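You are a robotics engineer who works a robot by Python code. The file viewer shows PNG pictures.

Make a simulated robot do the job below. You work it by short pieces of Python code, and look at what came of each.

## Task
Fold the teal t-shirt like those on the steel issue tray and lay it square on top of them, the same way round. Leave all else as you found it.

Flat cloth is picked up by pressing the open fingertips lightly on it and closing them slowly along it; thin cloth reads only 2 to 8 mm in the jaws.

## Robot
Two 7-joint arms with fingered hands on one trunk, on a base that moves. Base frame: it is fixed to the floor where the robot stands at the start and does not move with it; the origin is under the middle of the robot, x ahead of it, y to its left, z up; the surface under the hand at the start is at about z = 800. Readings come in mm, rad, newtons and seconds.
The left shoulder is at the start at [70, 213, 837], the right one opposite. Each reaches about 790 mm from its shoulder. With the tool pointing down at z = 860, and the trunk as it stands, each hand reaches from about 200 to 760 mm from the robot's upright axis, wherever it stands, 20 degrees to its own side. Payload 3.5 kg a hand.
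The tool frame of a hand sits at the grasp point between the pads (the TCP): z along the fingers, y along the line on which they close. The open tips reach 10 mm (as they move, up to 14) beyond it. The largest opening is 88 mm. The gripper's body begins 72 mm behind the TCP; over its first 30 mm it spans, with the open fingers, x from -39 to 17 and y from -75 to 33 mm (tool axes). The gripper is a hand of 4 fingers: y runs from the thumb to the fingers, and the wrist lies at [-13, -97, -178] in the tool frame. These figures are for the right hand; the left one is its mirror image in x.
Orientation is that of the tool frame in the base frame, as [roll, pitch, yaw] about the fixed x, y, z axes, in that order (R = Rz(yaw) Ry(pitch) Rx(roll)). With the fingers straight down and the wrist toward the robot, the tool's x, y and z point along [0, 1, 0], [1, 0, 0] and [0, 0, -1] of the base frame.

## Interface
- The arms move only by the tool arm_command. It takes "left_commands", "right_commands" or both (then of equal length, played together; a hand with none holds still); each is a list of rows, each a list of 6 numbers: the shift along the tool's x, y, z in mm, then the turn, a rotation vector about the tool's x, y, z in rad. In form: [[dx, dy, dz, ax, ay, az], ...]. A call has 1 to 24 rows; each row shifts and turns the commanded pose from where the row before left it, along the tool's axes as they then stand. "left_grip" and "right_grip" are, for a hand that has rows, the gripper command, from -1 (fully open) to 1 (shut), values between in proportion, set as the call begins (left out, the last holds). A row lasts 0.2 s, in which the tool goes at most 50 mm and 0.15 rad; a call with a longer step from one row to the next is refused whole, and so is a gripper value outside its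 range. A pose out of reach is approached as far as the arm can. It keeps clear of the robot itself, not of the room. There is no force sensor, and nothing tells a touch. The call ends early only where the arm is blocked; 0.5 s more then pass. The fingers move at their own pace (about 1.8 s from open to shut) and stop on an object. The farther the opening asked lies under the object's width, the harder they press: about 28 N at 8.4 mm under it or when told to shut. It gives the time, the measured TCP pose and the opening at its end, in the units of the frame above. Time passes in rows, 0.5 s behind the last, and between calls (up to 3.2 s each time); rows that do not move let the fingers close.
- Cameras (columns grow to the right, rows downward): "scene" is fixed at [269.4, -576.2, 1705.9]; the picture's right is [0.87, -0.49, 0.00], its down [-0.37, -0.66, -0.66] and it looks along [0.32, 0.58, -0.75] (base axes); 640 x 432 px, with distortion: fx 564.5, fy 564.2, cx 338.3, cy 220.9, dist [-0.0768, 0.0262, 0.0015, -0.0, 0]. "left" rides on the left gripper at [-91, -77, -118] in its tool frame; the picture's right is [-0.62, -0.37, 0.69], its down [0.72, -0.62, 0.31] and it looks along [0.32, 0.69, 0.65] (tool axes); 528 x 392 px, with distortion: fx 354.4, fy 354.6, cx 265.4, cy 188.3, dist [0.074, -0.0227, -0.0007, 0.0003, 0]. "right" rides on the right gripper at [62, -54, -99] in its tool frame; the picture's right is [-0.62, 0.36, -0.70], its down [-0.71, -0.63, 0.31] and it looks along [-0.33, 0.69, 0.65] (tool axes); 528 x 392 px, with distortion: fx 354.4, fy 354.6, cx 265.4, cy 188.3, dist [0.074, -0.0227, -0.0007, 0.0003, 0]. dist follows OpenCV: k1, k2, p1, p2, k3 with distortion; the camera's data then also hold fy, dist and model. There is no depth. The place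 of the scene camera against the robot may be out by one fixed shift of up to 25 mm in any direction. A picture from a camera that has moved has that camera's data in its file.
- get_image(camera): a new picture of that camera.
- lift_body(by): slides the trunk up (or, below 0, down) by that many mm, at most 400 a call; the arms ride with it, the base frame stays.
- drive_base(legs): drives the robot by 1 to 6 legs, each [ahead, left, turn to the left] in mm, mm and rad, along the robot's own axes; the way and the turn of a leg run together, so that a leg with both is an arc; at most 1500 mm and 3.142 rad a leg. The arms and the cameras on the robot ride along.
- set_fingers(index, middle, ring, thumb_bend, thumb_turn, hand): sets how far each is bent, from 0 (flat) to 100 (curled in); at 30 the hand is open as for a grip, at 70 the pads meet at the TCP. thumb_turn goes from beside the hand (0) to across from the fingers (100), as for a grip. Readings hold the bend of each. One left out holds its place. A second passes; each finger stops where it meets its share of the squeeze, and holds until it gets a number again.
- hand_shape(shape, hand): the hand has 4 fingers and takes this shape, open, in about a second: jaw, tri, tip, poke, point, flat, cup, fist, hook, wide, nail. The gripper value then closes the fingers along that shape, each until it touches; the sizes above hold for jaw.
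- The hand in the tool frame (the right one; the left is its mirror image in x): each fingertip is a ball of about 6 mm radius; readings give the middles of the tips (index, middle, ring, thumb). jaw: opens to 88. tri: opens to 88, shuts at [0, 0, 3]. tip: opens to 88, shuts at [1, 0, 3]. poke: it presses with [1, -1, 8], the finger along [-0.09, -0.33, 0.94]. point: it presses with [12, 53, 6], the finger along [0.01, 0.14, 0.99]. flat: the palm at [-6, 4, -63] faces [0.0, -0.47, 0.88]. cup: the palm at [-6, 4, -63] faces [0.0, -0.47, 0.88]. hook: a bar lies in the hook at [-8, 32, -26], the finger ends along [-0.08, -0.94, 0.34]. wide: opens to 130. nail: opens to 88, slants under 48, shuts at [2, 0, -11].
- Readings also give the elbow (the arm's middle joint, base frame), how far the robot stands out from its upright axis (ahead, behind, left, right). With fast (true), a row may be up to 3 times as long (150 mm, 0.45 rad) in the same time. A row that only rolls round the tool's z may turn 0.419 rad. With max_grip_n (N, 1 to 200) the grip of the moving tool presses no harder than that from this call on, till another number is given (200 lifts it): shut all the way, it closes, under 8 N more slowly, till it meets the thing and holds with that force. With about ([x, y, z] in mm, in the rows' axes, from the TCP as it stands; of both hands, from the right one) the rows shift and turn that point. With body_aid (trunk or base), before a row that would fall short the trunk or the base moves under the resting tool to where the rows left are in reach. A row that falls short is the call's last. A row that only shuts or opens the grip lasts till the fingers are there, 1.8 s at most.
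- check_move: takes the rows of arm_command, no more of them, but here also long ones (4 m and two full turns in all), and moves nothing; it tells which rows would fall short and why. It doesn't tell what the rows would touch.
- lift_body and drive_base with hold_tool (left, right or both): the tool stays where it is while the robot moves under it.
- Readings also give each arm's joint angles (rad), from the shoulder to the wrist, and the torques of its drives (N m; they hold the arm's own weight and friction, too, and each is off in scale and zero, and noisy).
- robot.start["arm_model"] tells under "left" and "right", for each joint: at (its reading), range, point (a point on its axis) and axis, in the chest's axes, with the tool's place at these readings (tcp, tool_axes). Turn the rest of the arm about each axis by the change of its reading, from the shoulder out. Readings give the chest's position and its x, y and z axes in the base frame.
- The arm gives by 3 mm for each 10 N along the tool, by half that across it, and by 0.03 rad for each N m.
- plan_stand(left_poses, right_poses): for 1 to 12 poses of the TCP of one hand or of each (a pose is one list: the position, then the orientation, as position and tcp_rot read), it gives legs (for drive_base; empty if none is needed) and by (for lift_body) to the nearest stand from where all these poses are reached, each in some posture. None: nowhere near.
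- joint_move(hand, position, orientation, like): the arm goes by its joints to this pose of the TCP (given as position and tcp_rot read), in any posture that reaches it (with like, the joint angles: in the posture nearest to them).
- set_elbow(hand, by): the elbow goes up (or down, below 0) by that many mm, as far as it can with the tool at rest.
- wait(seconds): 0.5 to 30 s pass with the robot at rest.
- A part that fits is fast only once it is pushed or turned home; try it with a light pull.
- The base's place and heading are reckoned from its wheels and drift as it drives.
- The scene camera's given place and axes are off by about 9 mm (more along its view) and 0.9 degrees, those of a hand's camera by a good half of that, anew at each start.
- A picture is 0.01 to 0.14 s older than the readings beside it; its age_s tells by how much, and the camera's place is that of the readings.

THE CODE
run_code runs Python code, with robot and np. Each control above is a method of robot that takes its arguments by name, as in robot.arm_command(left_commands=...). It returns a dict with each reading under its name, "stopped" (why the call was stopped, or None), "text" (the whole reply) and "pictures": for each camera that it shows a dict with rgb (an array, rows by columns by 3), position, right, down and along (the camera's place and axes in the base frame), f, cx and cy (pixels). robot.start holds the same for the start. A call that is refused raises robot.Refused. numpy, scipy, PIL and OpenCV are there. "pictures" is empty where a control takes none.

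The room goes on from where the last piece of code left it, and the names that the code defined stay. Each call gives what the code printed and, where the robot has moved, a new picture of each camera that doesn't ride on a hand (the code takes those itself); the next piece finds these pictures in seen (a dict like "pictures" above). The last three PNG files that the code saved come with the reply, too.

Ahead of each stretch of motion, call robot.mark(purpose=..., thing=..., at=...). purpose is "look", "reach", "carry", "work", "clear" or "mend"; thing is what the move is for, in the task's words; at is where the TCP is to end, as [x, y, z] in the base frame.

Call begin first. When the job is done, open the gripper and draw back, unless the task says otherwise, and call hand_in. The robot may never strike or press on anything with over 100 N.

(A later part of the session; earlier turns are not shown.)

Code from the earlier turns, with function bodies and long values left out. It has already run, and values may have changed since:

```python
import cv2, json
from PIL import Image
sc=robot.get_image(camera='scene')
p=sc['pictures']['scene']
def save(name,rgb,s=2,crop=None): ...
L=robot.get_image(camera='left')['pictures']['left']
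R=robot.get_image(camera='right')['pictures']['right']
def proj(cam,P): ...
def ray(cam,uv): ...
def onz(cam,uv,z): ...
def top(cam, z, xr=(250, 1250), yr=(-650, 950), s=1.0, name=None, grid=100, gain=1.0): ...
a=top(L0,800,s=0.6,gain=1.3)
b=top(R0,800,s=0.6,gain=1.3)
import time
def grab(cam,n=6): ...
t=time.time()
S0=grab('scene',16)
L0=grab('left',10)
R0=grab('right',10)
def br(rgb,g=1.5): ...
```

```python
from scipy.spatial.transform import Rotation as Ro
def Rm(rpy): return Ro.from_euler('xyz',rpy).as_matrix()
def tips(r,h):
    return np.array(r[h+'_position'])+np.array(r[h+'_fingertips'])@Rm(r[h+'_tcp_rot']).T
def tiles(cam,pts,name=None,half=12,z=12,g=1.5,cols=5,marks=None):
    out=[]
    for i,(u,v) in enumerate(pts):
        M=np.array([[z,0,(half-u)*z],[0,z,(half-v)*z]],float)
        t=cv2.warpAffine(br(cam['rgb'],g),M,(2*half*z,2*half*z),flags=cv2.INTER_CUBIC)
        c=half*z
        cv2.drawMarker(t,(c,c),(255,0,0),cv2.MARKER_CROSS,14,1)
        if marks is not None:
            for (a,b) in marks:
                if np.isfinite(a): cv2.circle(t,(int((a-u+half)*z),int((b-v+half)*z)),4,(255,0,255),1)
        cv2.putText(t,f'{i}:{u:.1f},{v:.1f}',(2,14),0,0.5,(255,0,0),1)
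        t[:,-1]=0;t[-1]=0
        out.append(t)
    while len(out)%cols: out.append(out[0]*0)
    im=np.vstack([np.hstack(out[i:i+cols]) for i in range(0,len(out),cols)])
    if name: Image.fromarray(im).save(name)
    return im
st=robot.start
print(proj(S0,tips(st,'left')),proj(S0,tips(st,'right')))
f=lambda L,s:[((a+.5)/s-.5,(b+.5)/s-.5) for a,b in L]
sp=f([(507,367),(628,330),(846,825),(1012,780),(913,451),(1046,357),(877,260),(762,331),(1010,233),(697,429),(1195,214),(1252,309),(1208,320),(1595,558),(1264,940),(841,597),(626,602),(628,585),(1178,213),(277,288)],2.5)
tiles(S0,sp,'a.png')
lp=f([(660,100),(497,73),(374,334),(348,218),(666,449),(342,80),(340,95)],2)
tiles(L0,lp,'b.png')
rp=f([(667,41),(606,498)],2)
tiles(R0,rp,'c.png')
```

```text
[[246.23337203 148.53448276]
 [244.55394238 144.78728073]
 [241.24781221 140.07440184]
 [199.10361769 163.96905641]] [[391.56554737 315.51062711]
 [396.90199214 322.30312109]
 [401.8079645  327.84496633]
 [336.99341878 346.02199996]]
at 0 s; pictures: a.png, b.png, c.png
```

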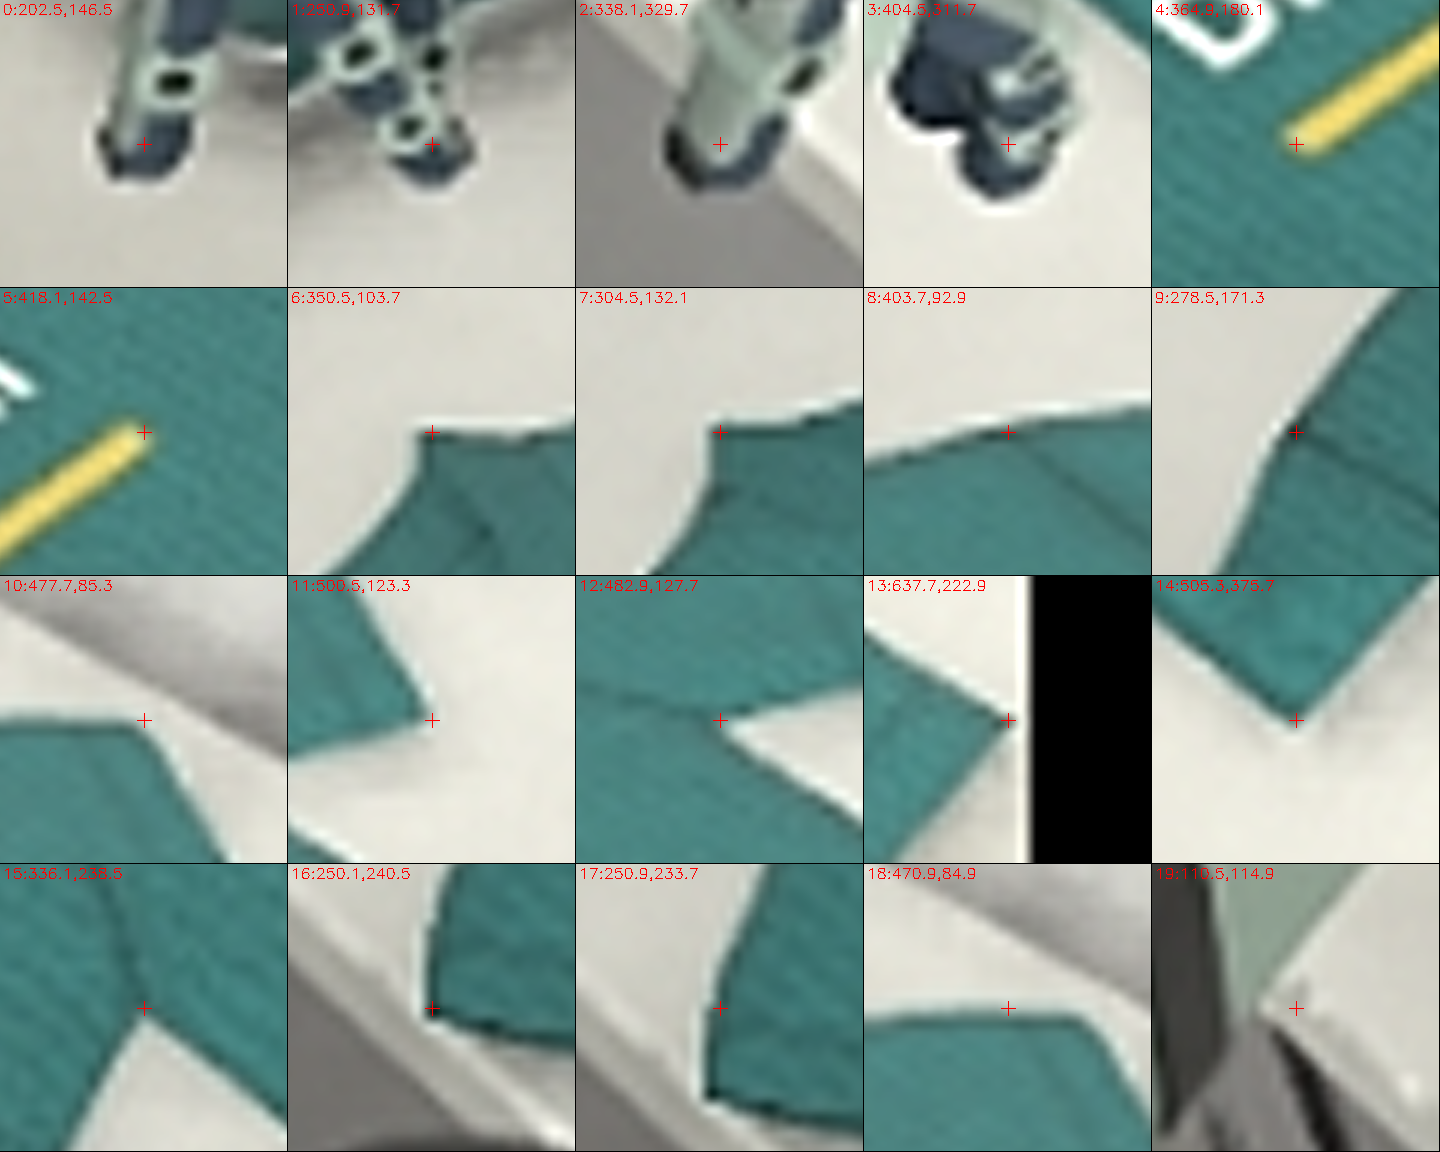

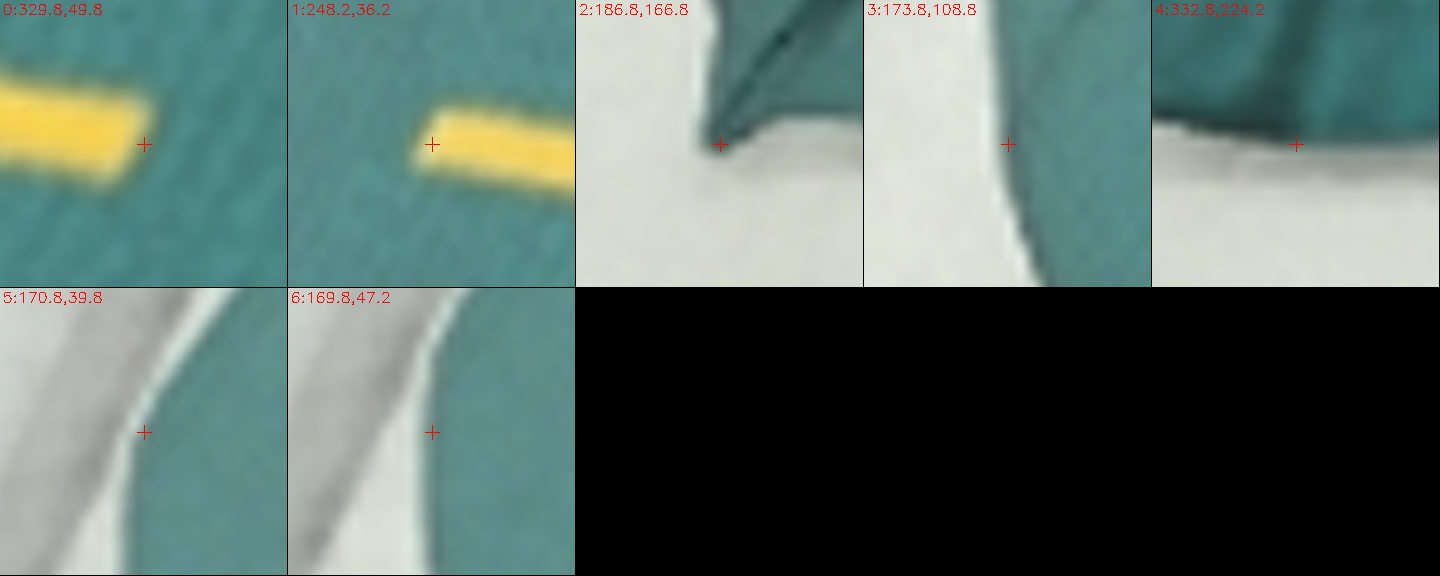

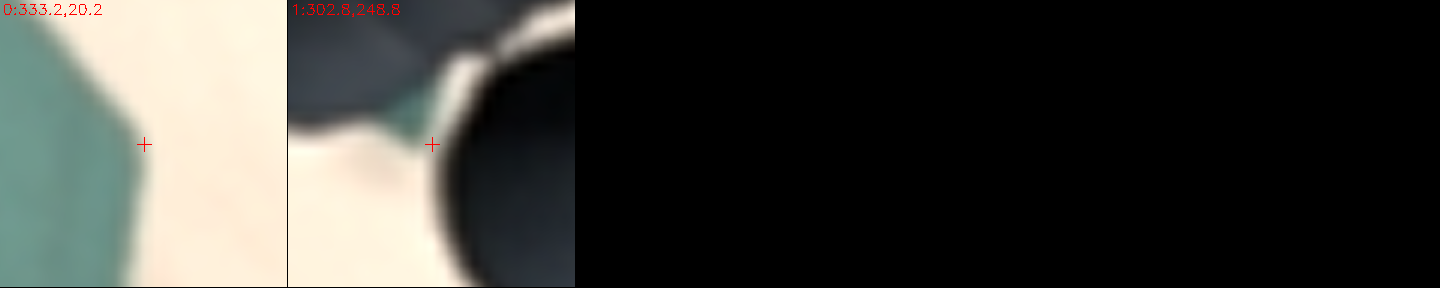

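```python
from scipy.optimize import least_squares
def adj(cam,x):
    # x: shift (camera axes) and rotation vector (camera axes)
    A=np.stack([cam['right'],cam['down'],cam['along']],1)
    U,_,Vt=np.linalg.svd(A); A=U@Vt
    c=dict(cam); c['position']=cam['position']+A@x[:3]
    B=A@Ro.from_rotvec(x[3:6]).as_matrix()
    c['right'],c['down'],c['along']=B.T
    return c
print(proj(L0,tips(st,'left')),proj(R0,tips(st,'right')))
tiles(L0,f([(478,427),(450,463),(408,494)],2),'a.png',half=20,z=8,g=2,cols=3,marks=proj(L0,tips(st,'left')))
tiles(R0,f([(545,424),(583,470),(633,505)],2),'b.png',half=20,z=8,g=2,cols=3,marks=proj(R0,tips(st,'right')))
feat={'barN':dict(s=(364.8,180.0),l=(329.0,49.6)),'barF':dict(s=(418.2,142.6),l=(247.6,35.9)),
 'colF':dict(s=(349.3,103.3),l=(186.0,167.5)),'shF':dict(s=(403.5,92.9),l=(173.3,109.5)),'shN':dict(s=(277.6,171.0),l=(331.0,223.8)),
 'slF':dict(s=(477.3,85.8),l=(169.8,40.0)),'hemF':dict(s=(638.0,223.0),r=(333.3,19.8)),'hemN':dict(s=(505.3,376.3),r=(301.5,249.6))}
tipobs=[(tips(st,'left')[3],(202.5,146.0)),(tips(st,'left')[0],(250.7,132.0)),(tips(st,'right')[3],(338.0,329.5)),(tips(st,'right')[2],(404.2,312.5))]
names=list(feat)
def res(x):
    s=adj(S0,x[0:6]); l=adj(L0,x[6:12]); r=adj(R0,x[12:18]); z=x[18]
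    out=[x[0:3]/16,x[3:6]/0.01,x[6:9]/3.5,x[9:12]/0.006,x[12:15]/3.5,x[15:18]/0.006,[(z-803)/10]]
    for i,n in enumerate(names):
        P=np.r_[x[19+2*i:21+2*i],z]
        for k,c in (('s',s),('l',l),('r',r)):
            if k in feat[n]: out.append((proj(c,P)-feat[n][k])/0.7)
    for P,uv in tipobs: out.append((proj(s,P)-uv)/1.8)
    return np.concatenate(out)
x0=np.r_[np.zeros(18),803,np.concatenate([onz(S0,[feat[n]['s']],803)[0,:2] for n in names])]
sol=least_squares(res,x0,x_scale='jac'); x=sol.x
np.set_printoptions(precision=3,suppress=True,linewidth=150)
print(x[:6],x[6:12],x[12:18],x[18]); print(sol.fun)
cov=np.linalg.inv(sol.jac.T@sol.jac); print(np.sqrt(np.diag(cov)))
for i,n in enumerate(names): print(n,x[19+2*i:21+2*i])
```

```text
[[235.20439709 226.58765375]
 [221.32460725 240.72612486]
 [203.85919722 257.85428025]
 [315.79767525 436.27313673]] [[271.07129762 203.27883893]
 [288.11576413 223.62792606]
 [311.66594033 242.51661443]
 [139.53973982 492.9887101 ]]
[-3.388 14.018  4.914 -0.014 -0.002 -0.016] [-0.674  0.97   3.092 -0.006  0.007  0.01 ] [ 1.609 -1.387 -2.68   0.007  0.003 -0.001] 814.2546448245226
[-0.212  0.876  0.307 -1.446 -0.212 -1.612 -0.192  0.277  0.883 -1.04   1.234  1.733  0.46  -0.396 -0.766  1.154  0.495 -0.208  1.125  0.425  0.014
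  0.171  0.26  -0.139 -0.408  0.146 -0.126 -0.21   1.277 -0.949 -0.207 -0.304 -0.515  0.204 -0.247 -0.25   0.606 -0.238 -0.074  0.398 -0.632  0.996
  0.514  0.061  0.561  0.027 -0.443  0.023 -0.329  0.084  0.18  -0.049  0.077 -0.408 -0.265  0.371 -0.347 -0.117 -0.326]
[6.246 6.14  7.088 0.006 0.006 0.004 2.414 2.643 2.864 0.005 0.004 0.005 2.638 2.591 3.033 0.004 0.005 0.005 3.463 3.708 3.136 5.33  3.838 5.029
 5.394 6.459 5.506 2.676 3.705 8.552 5.533 9.087 3.503 3.551 2.984]
barN [735.043 150.272]
barF [907.084 199.203]
colF [834.152 398.901]
shF [980.632 376.601]
shN [577.119 264.479]
slF [1171.477  313.469]
hemF [1178.654 -226.137]
hemN [ 711.555 -357.945]
at 0 s; pictures: a.png, b.png
```

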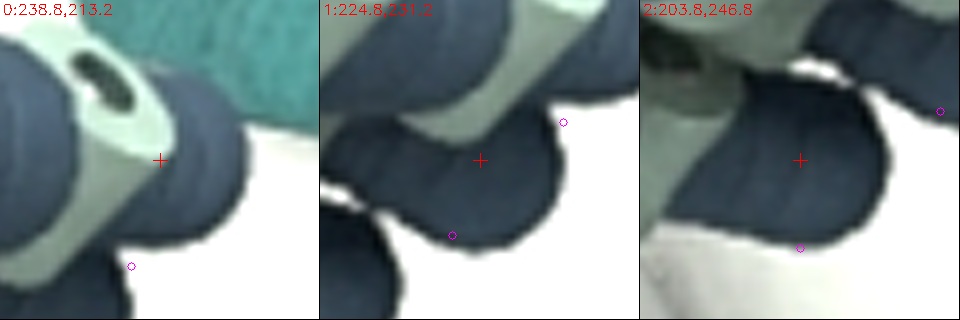

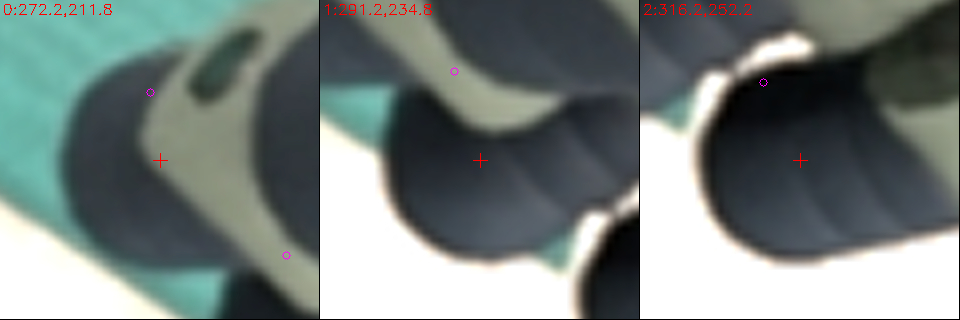

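```python
ltip=np.array([(238.8,213.2),(224.6,231.5),(203.8,246.8)]); rtip=np.array([(272.6,212),(291.5,234.8),(316.2,252.2)])
def shift(c,d): c=dict(c); c['position']=c['position']+d; return c
def res(x):
    s=adj(S0,x[0:6]); l=adj(L0,x[6:12]); r=adj(R0,x[12:18]); z=x[18]; dl=x[-6:-3]; dr=x[-3:]
    out=[x[0:3]/16,x[3:6]/0.01,x[6:9]/3.5,x[9:12]/0.006,x[12:15]/3.5,x[15:18]/0.006,[(z-804)/10],dl/2.2,dr/2.2]
    out+= [(proj(l,tips(st,'left')[:3])-ltip).ravel()/1.5,(proj(r,tips(st,'right')[:3])-rtip).ravel()/1.5]
    l=shift(l,dl); r=shift(r,dr)
    for i,n in enumerate(names):
        P=np.r_[x[19+2*i:21+2*i],z]
        for k,c in (('s',s),('l',l),('r',r)):
            if k in feat[n]: out.append((proj(c,P)-feat[n][k])/0.7)
    for j,(P,uv) in enumerate(tipobs): out.append((proj(s,P+(dl if j<2 else dr))-uv)/0.8)
    return np.concatenate(out)
sol=least_squares(res,np.r_[x,np.zeros(6)],x_scale='jac'); xx=sol.x
print(xx[:6],xx[6:12],xx[12:18],xx[18],xx[-6:]); print(sol.fun)
cov=np.linalg.inv(sol.jac.T@sol.jac); print(np.sqrt(np.diag(cov)))
for i,n in enumerate(names): print(n,xx[19+2*i:21+2*i])
CAL={'scene':xx[:6],'left':xx[6:12],'right':xx[12:18]}
Sc=adj(S0,CAL['scene']); zc=xx[18]
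for n,uv in dict(colN=(303.6,131.3),cuffFlow=(500.3,123.2),pitF=(482.6,127.9),pitN=(336.1,238.7),slN=(249.3,241.2),corner=(107.3,114.6)).items(): print(n,onz(Sc,[uv],zc))
e=onz(Sc,f([(480,465),(900,842),(1153,1075),(1310,1075),(1595,703),(830,4),(1595,435)],2.5),zc-4); print(e)
```

```text
[-2.843 17.158  8.016 -0.011 -0.003 -0.016] [-3.03   5.311  4.381 -0.008  0.008  0.01 ] [-1.398 -2.825  0.333  0.009  0.    -0.   ] 810.3220638797936 [ 0.98   0.17  -0.572 -0.863 -0.071  0.594]
[-0.178  1.072  0.501 -1.084 -0.3   -1.642 -0.866  1.518  1.252 -1.305  1.369  1.717 -0.399 -0.807  0.095  1.582  0.062 -0.078  0.632  0.445  0.077
 -0.26  -0.392 -0.032  0.27  -0.795  1.14  -0.779 -1.159  1.29   0.467  1.033  0.791 -0.243 -0.936 -0.952  0.105  0.494 -0.11   0.247  0.296 -0.045
 -0.492  0.257 -0.05  -0.307  1.156 -0.91  -0.272 -0.313 -0.535  0.212 -0.255 -0.684  0.415 -0.251 -0.26   0.42  -0.553  0.941  0.534  0.068  0.617
  0.028 -0.487  0.045 -0.23   0.027  0.135  0.44   0.479 -0.27  -0.238  0.354 -0.164 -0.286 -0.164]
[6.025 5.816 6.57  0.005 0.006 0.004 0.924 1.026 2.584 0.004 0.004 0.004 0.888 0.897 2.639 0.004 0.005 0.005 2.782 3.538 2.58  4.917 3.06  4.778
 4.142 6.004 4.318 2.81  2.805 7.813 4.444 7.996 3.31  3.244 2.982 1.924 2.072 1.865 1.895 2.029 1.857]
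barN [737.602 155.503]
barF [910.44  204.998]
colF [837.238 406.265]
shF [984.442 383.8  ]
shN [578.521 270.623]
slF [1176.064  320.321]
hemF [1181.837 -222.228]
hemN [ 713.268 -355.017]
colN [[690.371 365.419 810.322]]
cuffFlow [[1129.35   170.349  810.322]]
pitF [[1079.038  176.25   810.322]]
pitN [[603.028  39.747 810.322]]
slN [[447.484 115.312 810.322]]
corner [[289.152 654.723 810.322]]
[[ 396.584  321.709  806.322]
 [ 536.546 -171.319  806.322]
 [ 594.802 -392.042  806.322]
 [ 682.775 -440.814  806.322]
 [1070.069 -324.583  806.322]
 [1048.299  896.602  806.322]
 [1303.944 -113.863  806.322]]
at 0 s; pictures: none, as the robot has not moved
```

```python
TH=np.radians(15.8); RT=Ro.from_euler('z',TH).as_matrix()
def T2B(p): return np.asarray(p,float)@RT.T
def B2T(p): return np.asarray(p,float)@RT
def camT(c):
    c=dict(c)
    for k in ('position','right','down','along'): c[k]=B2T(c[k])
    return c
ST=camT(Sc)
g=lambda L:[(170+(a+.5)/8-.5,10+(b+.5)/8-.5) for a,b in L]
pts=g([(392,346),(702,588),(905,188),(1172,368),(732,120),(1205,445),(45,403),(600,740),(385,865)])
for z in (840,850,860,870):
    P=onz(ST,pts,z); print(z,np.linalg.norm(P[0]-P[1]),np.linalg.norm(P[2]-P[3])); print(P[:,:2].round(0).tolist())
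top(ST,860,xr=(480,1130),yr=(200,850),s=1.8,name='a.png',gain=1.6,grid=50)
top(ST,810,xr=(400,1300),yr=(-700,900),s=1,name='b.png',gain=1.3,grid=100);
```

```text
840 181.64800866041008 148.8412574380844
[[793.0, 539.0], [782.0, 358.0], [983.0, 495.0], [973.0, 346.0], [968.0, 573.0], [951.0, 305.0], [690.0, 593.0], [711.0, 318.0], [628.0, 315.0]]
850 179.50732787954593 147.0871968153062
[[785.0, 525.0], [774.0, 346.0], [972.0, 481.0], [963.0, 335.0], [958.0, 559.0], [940.0, 294.0], [683.0, 578.0], [703.0, 307.0], [622.0, 304.0]]
860 177.36664709868217 145.33313619252792
[[777.0, 511.0], [766.0, 334.0], [962.0, 468.0], [953.0, 323.0], [947.0, 545.0], [930.0, 283.0], [676.0, 564.0], [696.0, 296.0], [615.0, 292.0]]
870 175.22596631781835 143.57907556974928
[[769.0, 497.0], [758.0, 323.0], [951.0, 455.0], [942.0, 312.0], [937.0, 530.0], [920.0, 272.0], [669.0, 549.0], [689.0, 284.0], [609.0, 281.0]]
at 0 s; pictures: a.png, b.png
```

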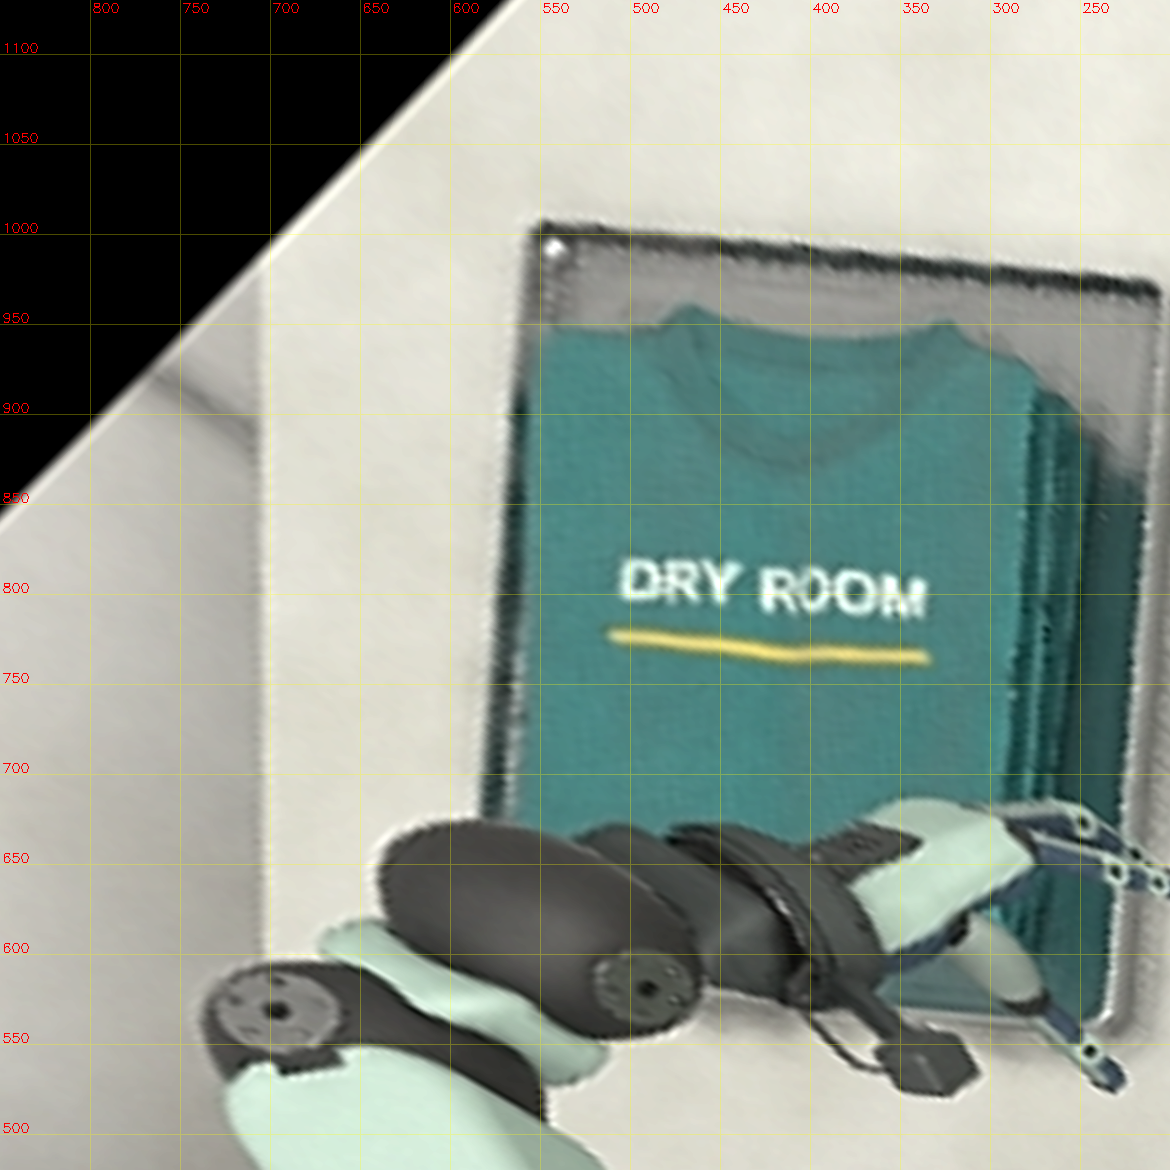

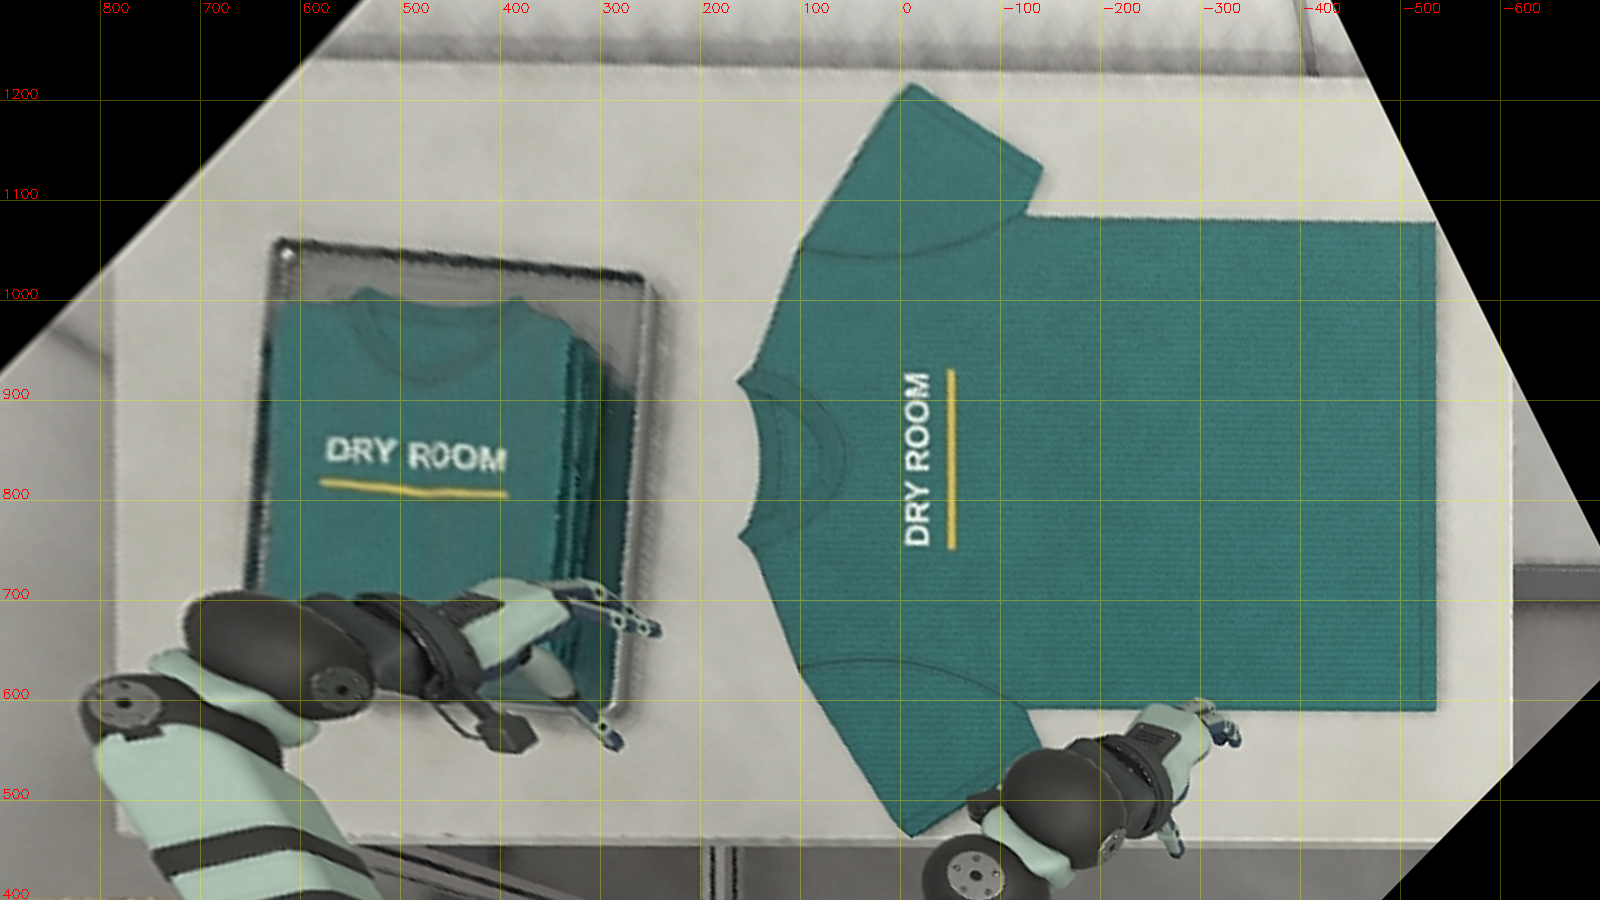

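```python
RTc=camT(adj(R0,CAL['right']))
print('feet',onz(ST,f([(395,630),(310,712)],2.5),0),onz(RTc,f([(108,716)],2),0))
def ony(cam,uv,y=0):
    d=ray(cam,uv); t=(y-cam['position'][1])/d[:,1]; return cam['position']+d*t[:,None]
print('bellows',ony(Sc,f([(95,860),(150,845),(40,880),(30,700),(60,710)],2.5)))
for z in (200,300,400): print(z,onz(Sc,f([(205,770),(290,930),(120,697),(550,1070),(215,720)],2.5),z).round(0).tolist())
save('a.png',br(S0['rgb'],2),5,(0,130,260,432))
save('b.png',br(R0['rgb'],1.6),3)
```

```text
feet [[517.81  762.195   0.   ]
 [345.729 719.647  -0.   ]] [[ 504.076 -582.26     0.   ]]
bellows [[  56.313    0.     913.355]
 [  87.74     0.     906.18 ]
 [  23.786    0.     915.626]
 [  82.289    0.    1068.971]
 [  91.802    0.    1053.002]]
200 [[12.0, 600.0, 200.0], [52.0, 338.0, 200.0], [-64.0, 764.0, 200.0], [259.0, 47.0, 200.0], [40.0, 670.0, 200.0]]
300 [[29.0, 521.0, 300.0], [67.0, 276.0, 300.0], [-42.0, 674.0, 300.0], [259.0, 5.0, 300.0], [55.0, 586.0, 300.0]]
400 [[46.0, 441.0, 400.0], [81.0, 214.0, 400.0], [-20.0, 584.0, 400.0], [259.0, -37.0, 400.0], [70.0, 502.0, 400.0]]
at 0 s; pictures: a.png, b.png
```

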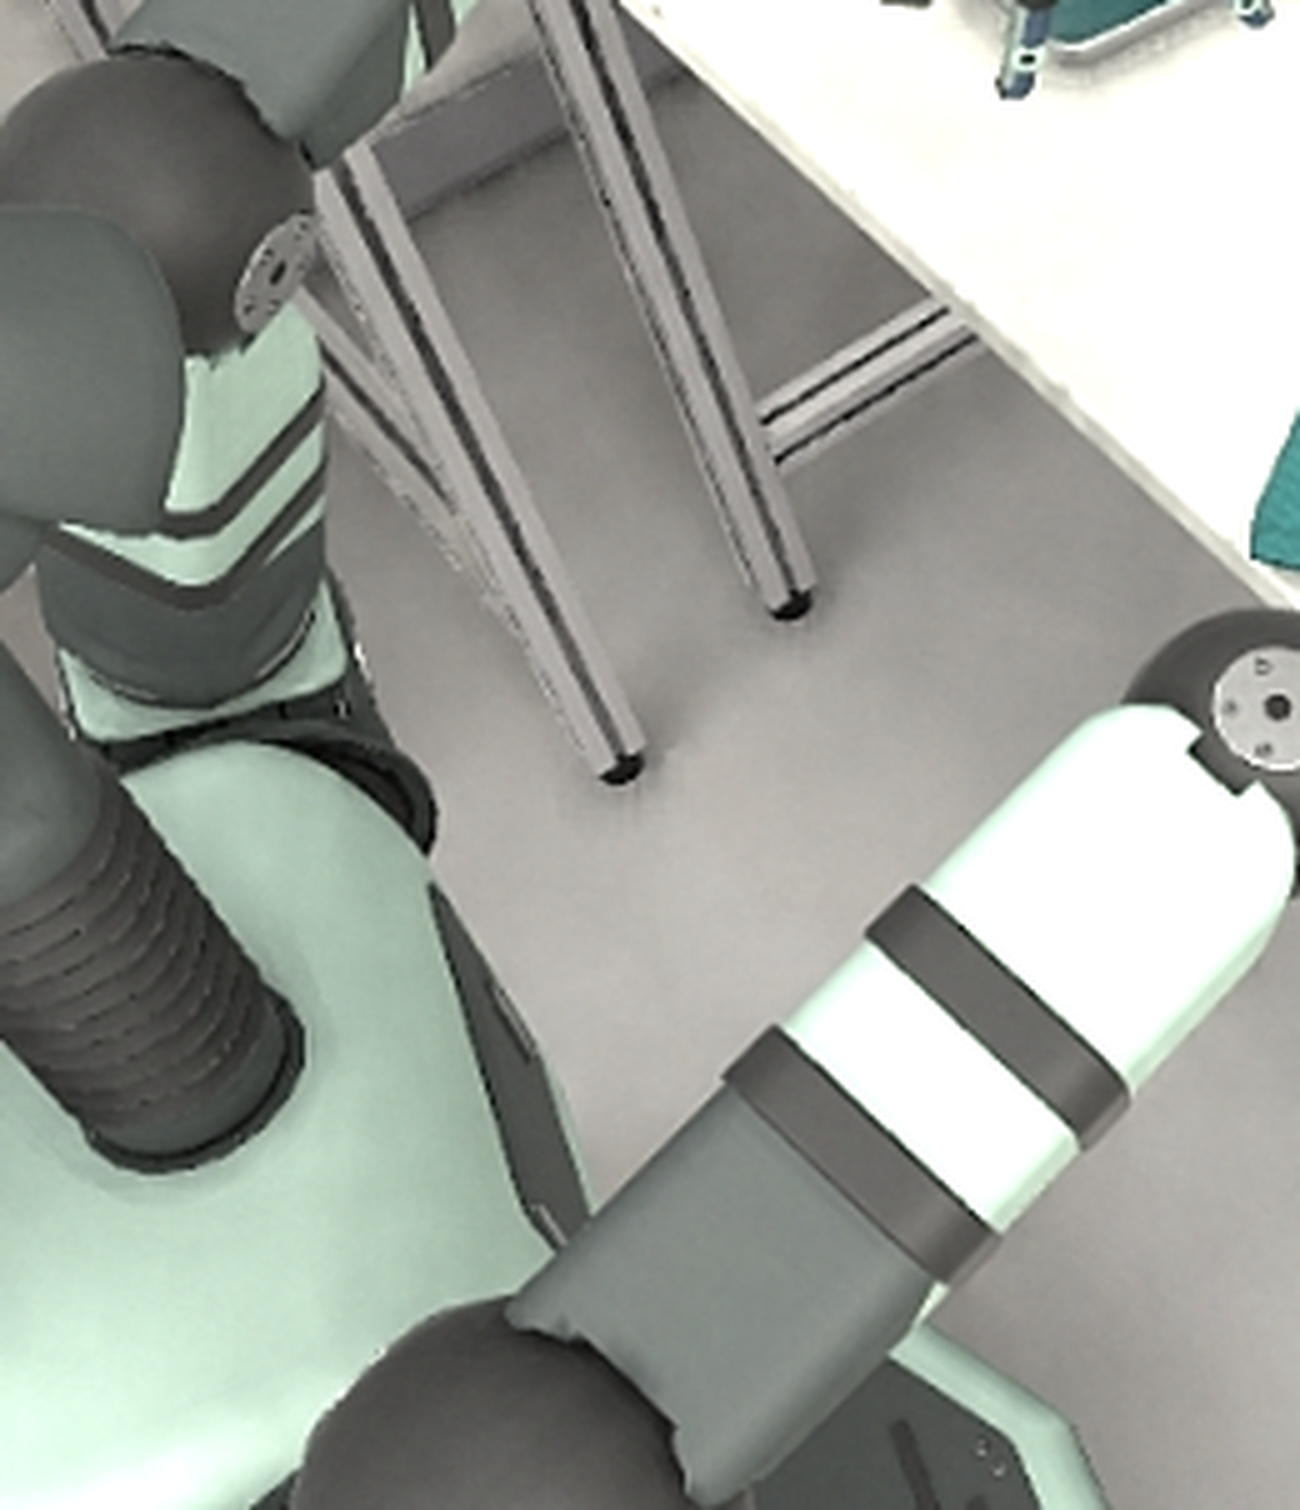

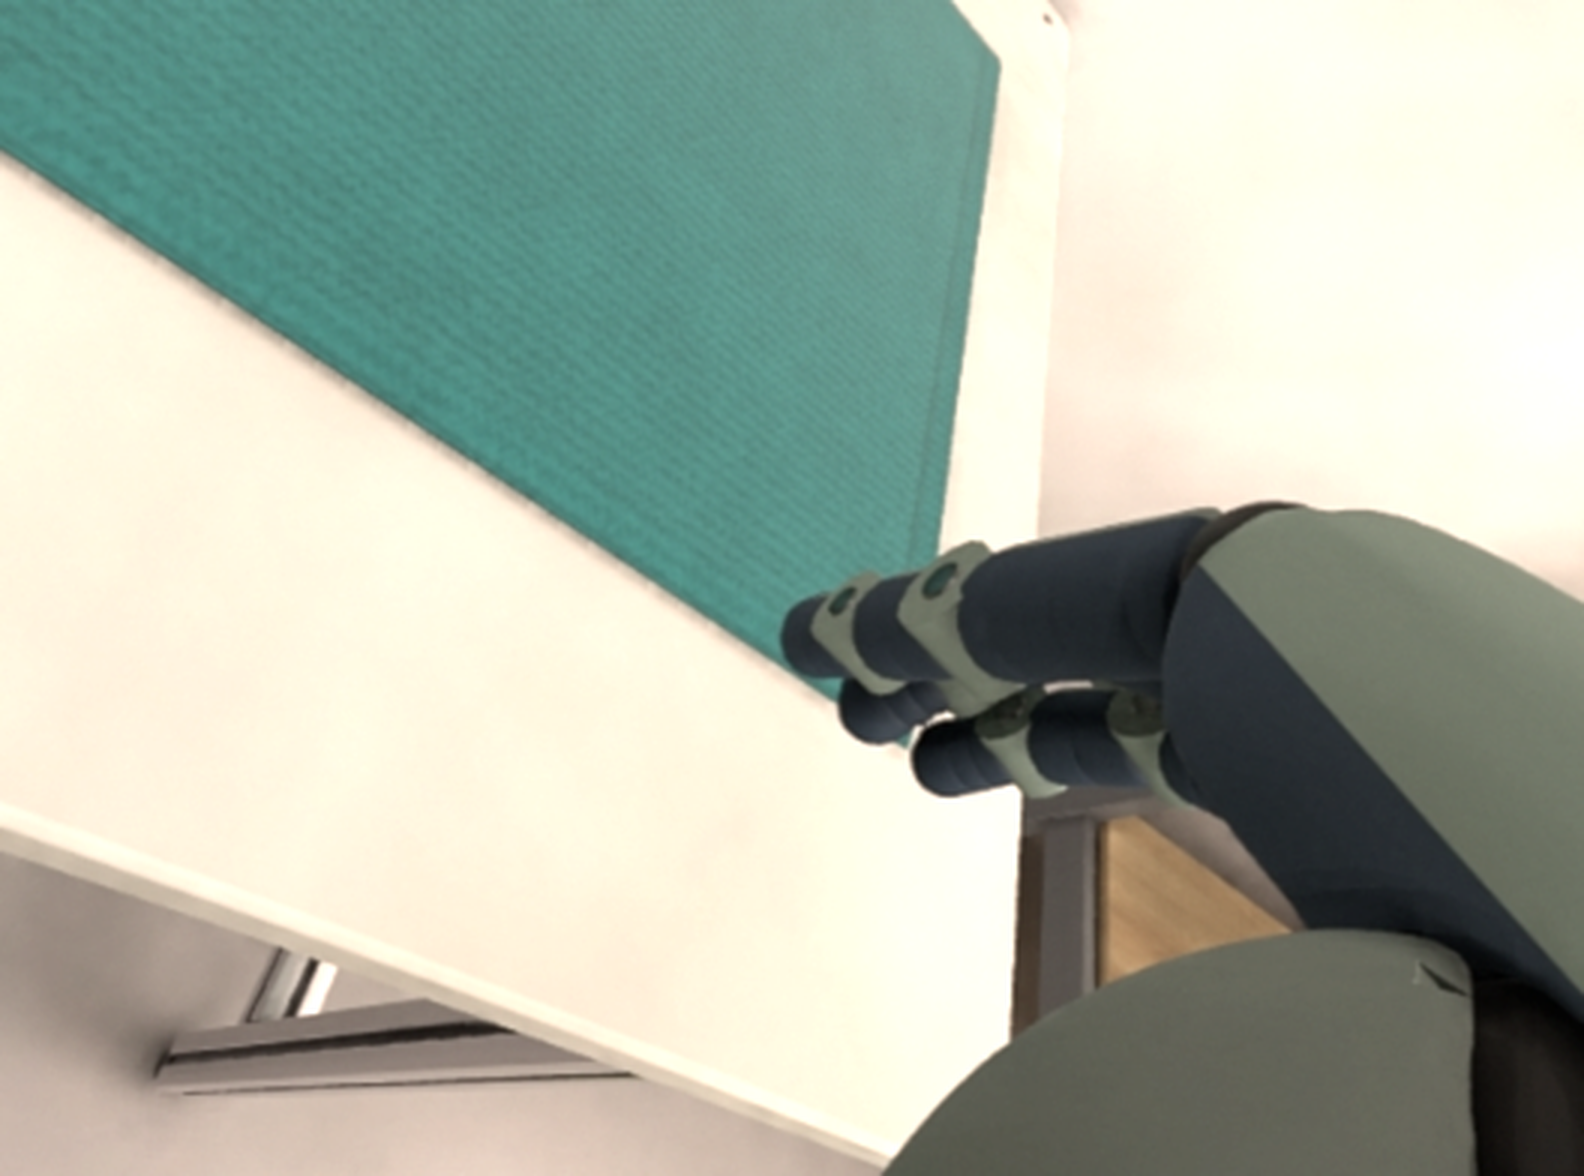

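```python
from scipy.spatial.transform import Slerp
R0T=np.array([[0,1,0],[1,0,0],[0,0,-1.]])   # fingers down, wrist toward robot (table frame)
def ori(tilt=0,yaw=0,roll=0):
    # tilt>0: fingers point forward; yaw: about z; roll: about the hand's forward axis  (degrees, table frame)
    return Ro.from_euler('z',yaw,degrees=True).as_matrix()@Ro.from_euler('x',roll,degrees=True).as_matrix()@Ro.from_euler('y',-tilt,degrees=True).as_matrix()@R0T
def poseB(p,R): return list(map(float,T2B(p)))+list(map(float,Ro.from_matrix(RT@R).as_euler('xyz')))
def poseT(r,h): return B2T(r[h+'_position']),RT.T@Rm(r[h+'_tcp_rot'])
print(ori(30)[:,2])
ps=robot.plan_stand(left_poses=[poseB([978,100,812],ori())],right_poses=[poseB([978,-510,812],ori())]); print(ps['text'])
AM=robot.start['arm_model']
def fk(h,q):
    m=AM[h]; R=np.eye(3); t=np.zeros(3); pts=[]
    for i in range(7):
        a=np.array(m['axis'][i]); p=np.array(m['point'][i]); pts.append(R@p+t)
        Ri=Ro.from_rotvec(a/np.linalg.norm(a)*(q[i]-m['at'][i])).as_matrix()
        t=t+R@(p-Ri@p); R=R@Ri
    return R@np.array(m['tcp'])+t, R@np.array(m['tool_axes']).T, np.array(pts)
def ik(h,p,R,q0,w=0.5):
    lo,hi=np.array(AM[h]['range']).T; lo=lo+0.03; hi=hi-0.03
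    q0=np.clip(q0,lo+1e-4,hi-1e-4)
    def r(q):
        P,Rq,_=fk(h,q); return np.r_[P-p,300*Ro.from_matrix(Rq@R.T).as_rotvec(),w*(q-q0)]
    s=least_squares(r,q0,bounds=(lo,hi)); return s.x,np.linalg.norm(s.fun[:6])
for h,b in (('left',305),('right',-305)):
  for lift in (100,150,200,250):
    print(h,lift,[ (d,round(ik(h,np.array([d,b,812-837-lift]),ori(),np.array(AM[h]['at']))[1],1)) for d in (660,690,710,730,750)])
```

```text
[ 0.5    0.    -0.866]
legs: [[450.0, -75.0, 0.0]]
by: 200.0
left 100 [(660, np.float64(0.0)), (690, np.float64(0.0)), (710, np.float64(0.0)), (730, np.float64(0.0)), (750, np.float64(4.1))]
left 150 [(660, np.float64(0.0)), (690, np.float64(0.0)), (710, np.float64(0.0)), (730, np.float64(0.0)), (750, np.float64(2.2))]
left 200 [(660, np.float64(0.0)), (690, np.float64(0.0)), (710, np.float64(0.0)), (730, np.float64(0.0)), (750, np.float64(3.9))]
left 250 [(660, np.float64(0.0)), (690, np.float64(0.0)), (710, np.float64(0.0)), (730, np.float64(0.0)), (750, np.float64(9.2))]
right 100 [(660, np.float64(0.0)), (690, np.float64(0.0)), (710, np.float64(0.0)), (730, np.float64(0.0)), (750, np.float64(4.2))]
right 150 [(660, np.float64(0.0)), (690, np.float64(0.0)), (710, np.float64(0.0)), (730, np.float64(0.0)), (750, np.float64(2.2))]
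right 200 [(660, np.float64(0.0)), (690, np.float64(0.0)), (710, np.float64(0.0)), (730, np.float64(0.0)), (750, np.float64(3.9))]
right 250 [(660, np.float64(0.0)), (690, np.float64(0.0)), (710, np.float64(0.0)), (730, np.float64(0.0)), (750, np.float64(9.2))]
at 0 s; pictures: scene
```

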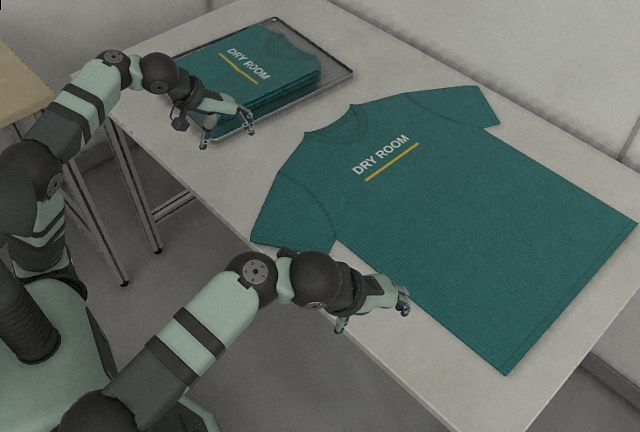

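```python
def base(r):
    x,y,h=r['robot x, y, heading']; p=B2T([x,y,0]); return np.array([p[0],p[1],h-TH])
def leg_to(r,a,b,hd):
    B=base(r); d=np.array([a,b])-B[:2]; c,s=np.cos(B[2]),np.sin(B[2]); d=np.array([c*d[0]+s*d[1],-s*d[0]+c*d[1]])
    t=hd-B[2]
    if abs(t)>1e-4:
        V=np.array([[np.sin(t),-(1-np.cos(t))],[1-np.cos(t),np.sin(t)]])/t; d=np.linalg.solve(V,d)
    return [float(d[0]),float(d[1]),float(t)]
def show(r):
    print('t',r['time'],'stopped',r['stopped'],'base',base(r),'chest z',r['chest position'][2])
    for h in ('left','right'):
        p,R=poseT(r,h); print(h,p.round(1),'z',R[:,2].round(3),'y',R[:,1].round(3),'open',r[h+'_opening'],'q',np.round(r[h+'_joint angles'],2),'elb',B2T(r[h+'_elbow']).round(0))
robot.mark(purpose='reach',thing='teal t-shirt',at=list(map(float,T2B([978,100,812]))))
r=robot.lift_body(by=180); show(r)
S1=grab('scene',8); L1=grab('left',4); R1=grab('right',4); r1=r
lg=leg_to(r,150,-200,0); print(lg)
r=robot.drive_base(legs=[lg]); show(r); print(r['text'])
S2=grab('scene',8); L2=grab('left',4); R2=grab('right',4); r2=r
save('a.png',br(S1['rgb'],1.3),2); save('b.png',br(S2['rgb'],1.3),2); save('c.png',np.vstack([np.hstack([L1['rgb'],R1['rgb']]),np.hstack([L2['rgb'],R2['rgb']])]),1.4)
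```

```text
t 2.8 stopped None base [-0.389  1.565 -0.273] chest z 1016.7
left [ 531.6  124.2 1134.6] z [ 0.007  0.    -1.   ] y [ 0.964 -0.267  0.007] open 87.7 q [ 2.97 -0.29 -0.76  1.62 -0.98 -0.69  0.33] elb [ 174.  104. 1298.]
right [ 440.8 -349.1 1137.7] z [-0.001 -0.009 -1.   ] y [ 0.964 -0.267  0.002] open 87.7 q [ 2.96  0.29  0.47  1.49  0.78 -0.76 -0.48] elb [  64. -314. 1294.]
[176.9446544835236, -179.80354240523144, 0.27276202181510406]
t 5.2 stopped None base [ 146.278 -195.931   -0.017] chest z 1016.5
left [ 629.1   59.8 1134.9] z [ 0.007  0.002 -1.   ] y [ 1.    -0.011  0.007] open 87.7 q [ 2.97 -0.29 -0.76  1.62 -0.98 -0.69  0.33] elb [ 289.  -51. 1298.]
right [ 662.6 -421.4 1138.8] z [ 0.001 -0.009 -1.   ] y [ 1.    -0.013  0.002] open 87.7 q [ 2.96  0.29  0.47  1.49  0.78 -0.76 -0.48] elb [ 289. -484. 1294.]
time: 5.2
left_position: [589.1, 228.8, 1134.9]
left_tcp_rot: [3.135, -0.002, 1.836]
left_opening: 87.7
left_shape: jaw
left_bend: [30.0, 30.0, 30.0, 30.0, 97.0]
left_fingertips: [[-4.6, 48.7, 2.1], [8.4, 50.5, 2.8], [22.3, 49.5, 0.2], [-0.3, -49.9, 1.3]]
left_joint angles: [2.974, -0.288, -0.764, 1.62, -0.981, -0.686, 0.33]
left_joint torques: [8.84, -0.27, -2.23, -4.47, 0.27, 0.48, 0.0]
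left_elbow: [292.0, 29.9, 1298.0]
right_position: [752.3, -225.1, 1138.8]
right_tcp_rot: [3.14, 0.009, 1.834]
right_opening: 87.7
right_shape: jaw
right_bend: [30.0, 30.0, 30.0, 30.0, 97.0]
right_fingertips: [[4.5, 49.1, 1.7], [-9.1, 50.1, 3.1], [-22.7, 49.7, -0.6], [0.0, -50.1, 0.9]]
right_joint angles: [2.964, 0.291, 0.468, 1.487, 0.784, -0.764, -0.478]
right_joint torques: [8.96, -1.15, 1.62, -4.59, -0.26, 0.37, 0.04]
right_elbow: [410.0, -386.9, 1293.9]
trunk travel left (down, up): [-580.0, 260.0]
robot x, y, heading: [194.1, -148.7, 0.259]
stands out: [580.0, 260.0, 340.0, 360.0]
chest position: [198.0, -148.7, 1016.5]
chest axes: [[0.9664, 0.2569, -0.0022], [-0.2569, 0.9664, 0.0001], [0.0021, 0.0005, 1.0]]
at 5 s; pictures: scene, a.png, b.png, c.png
```

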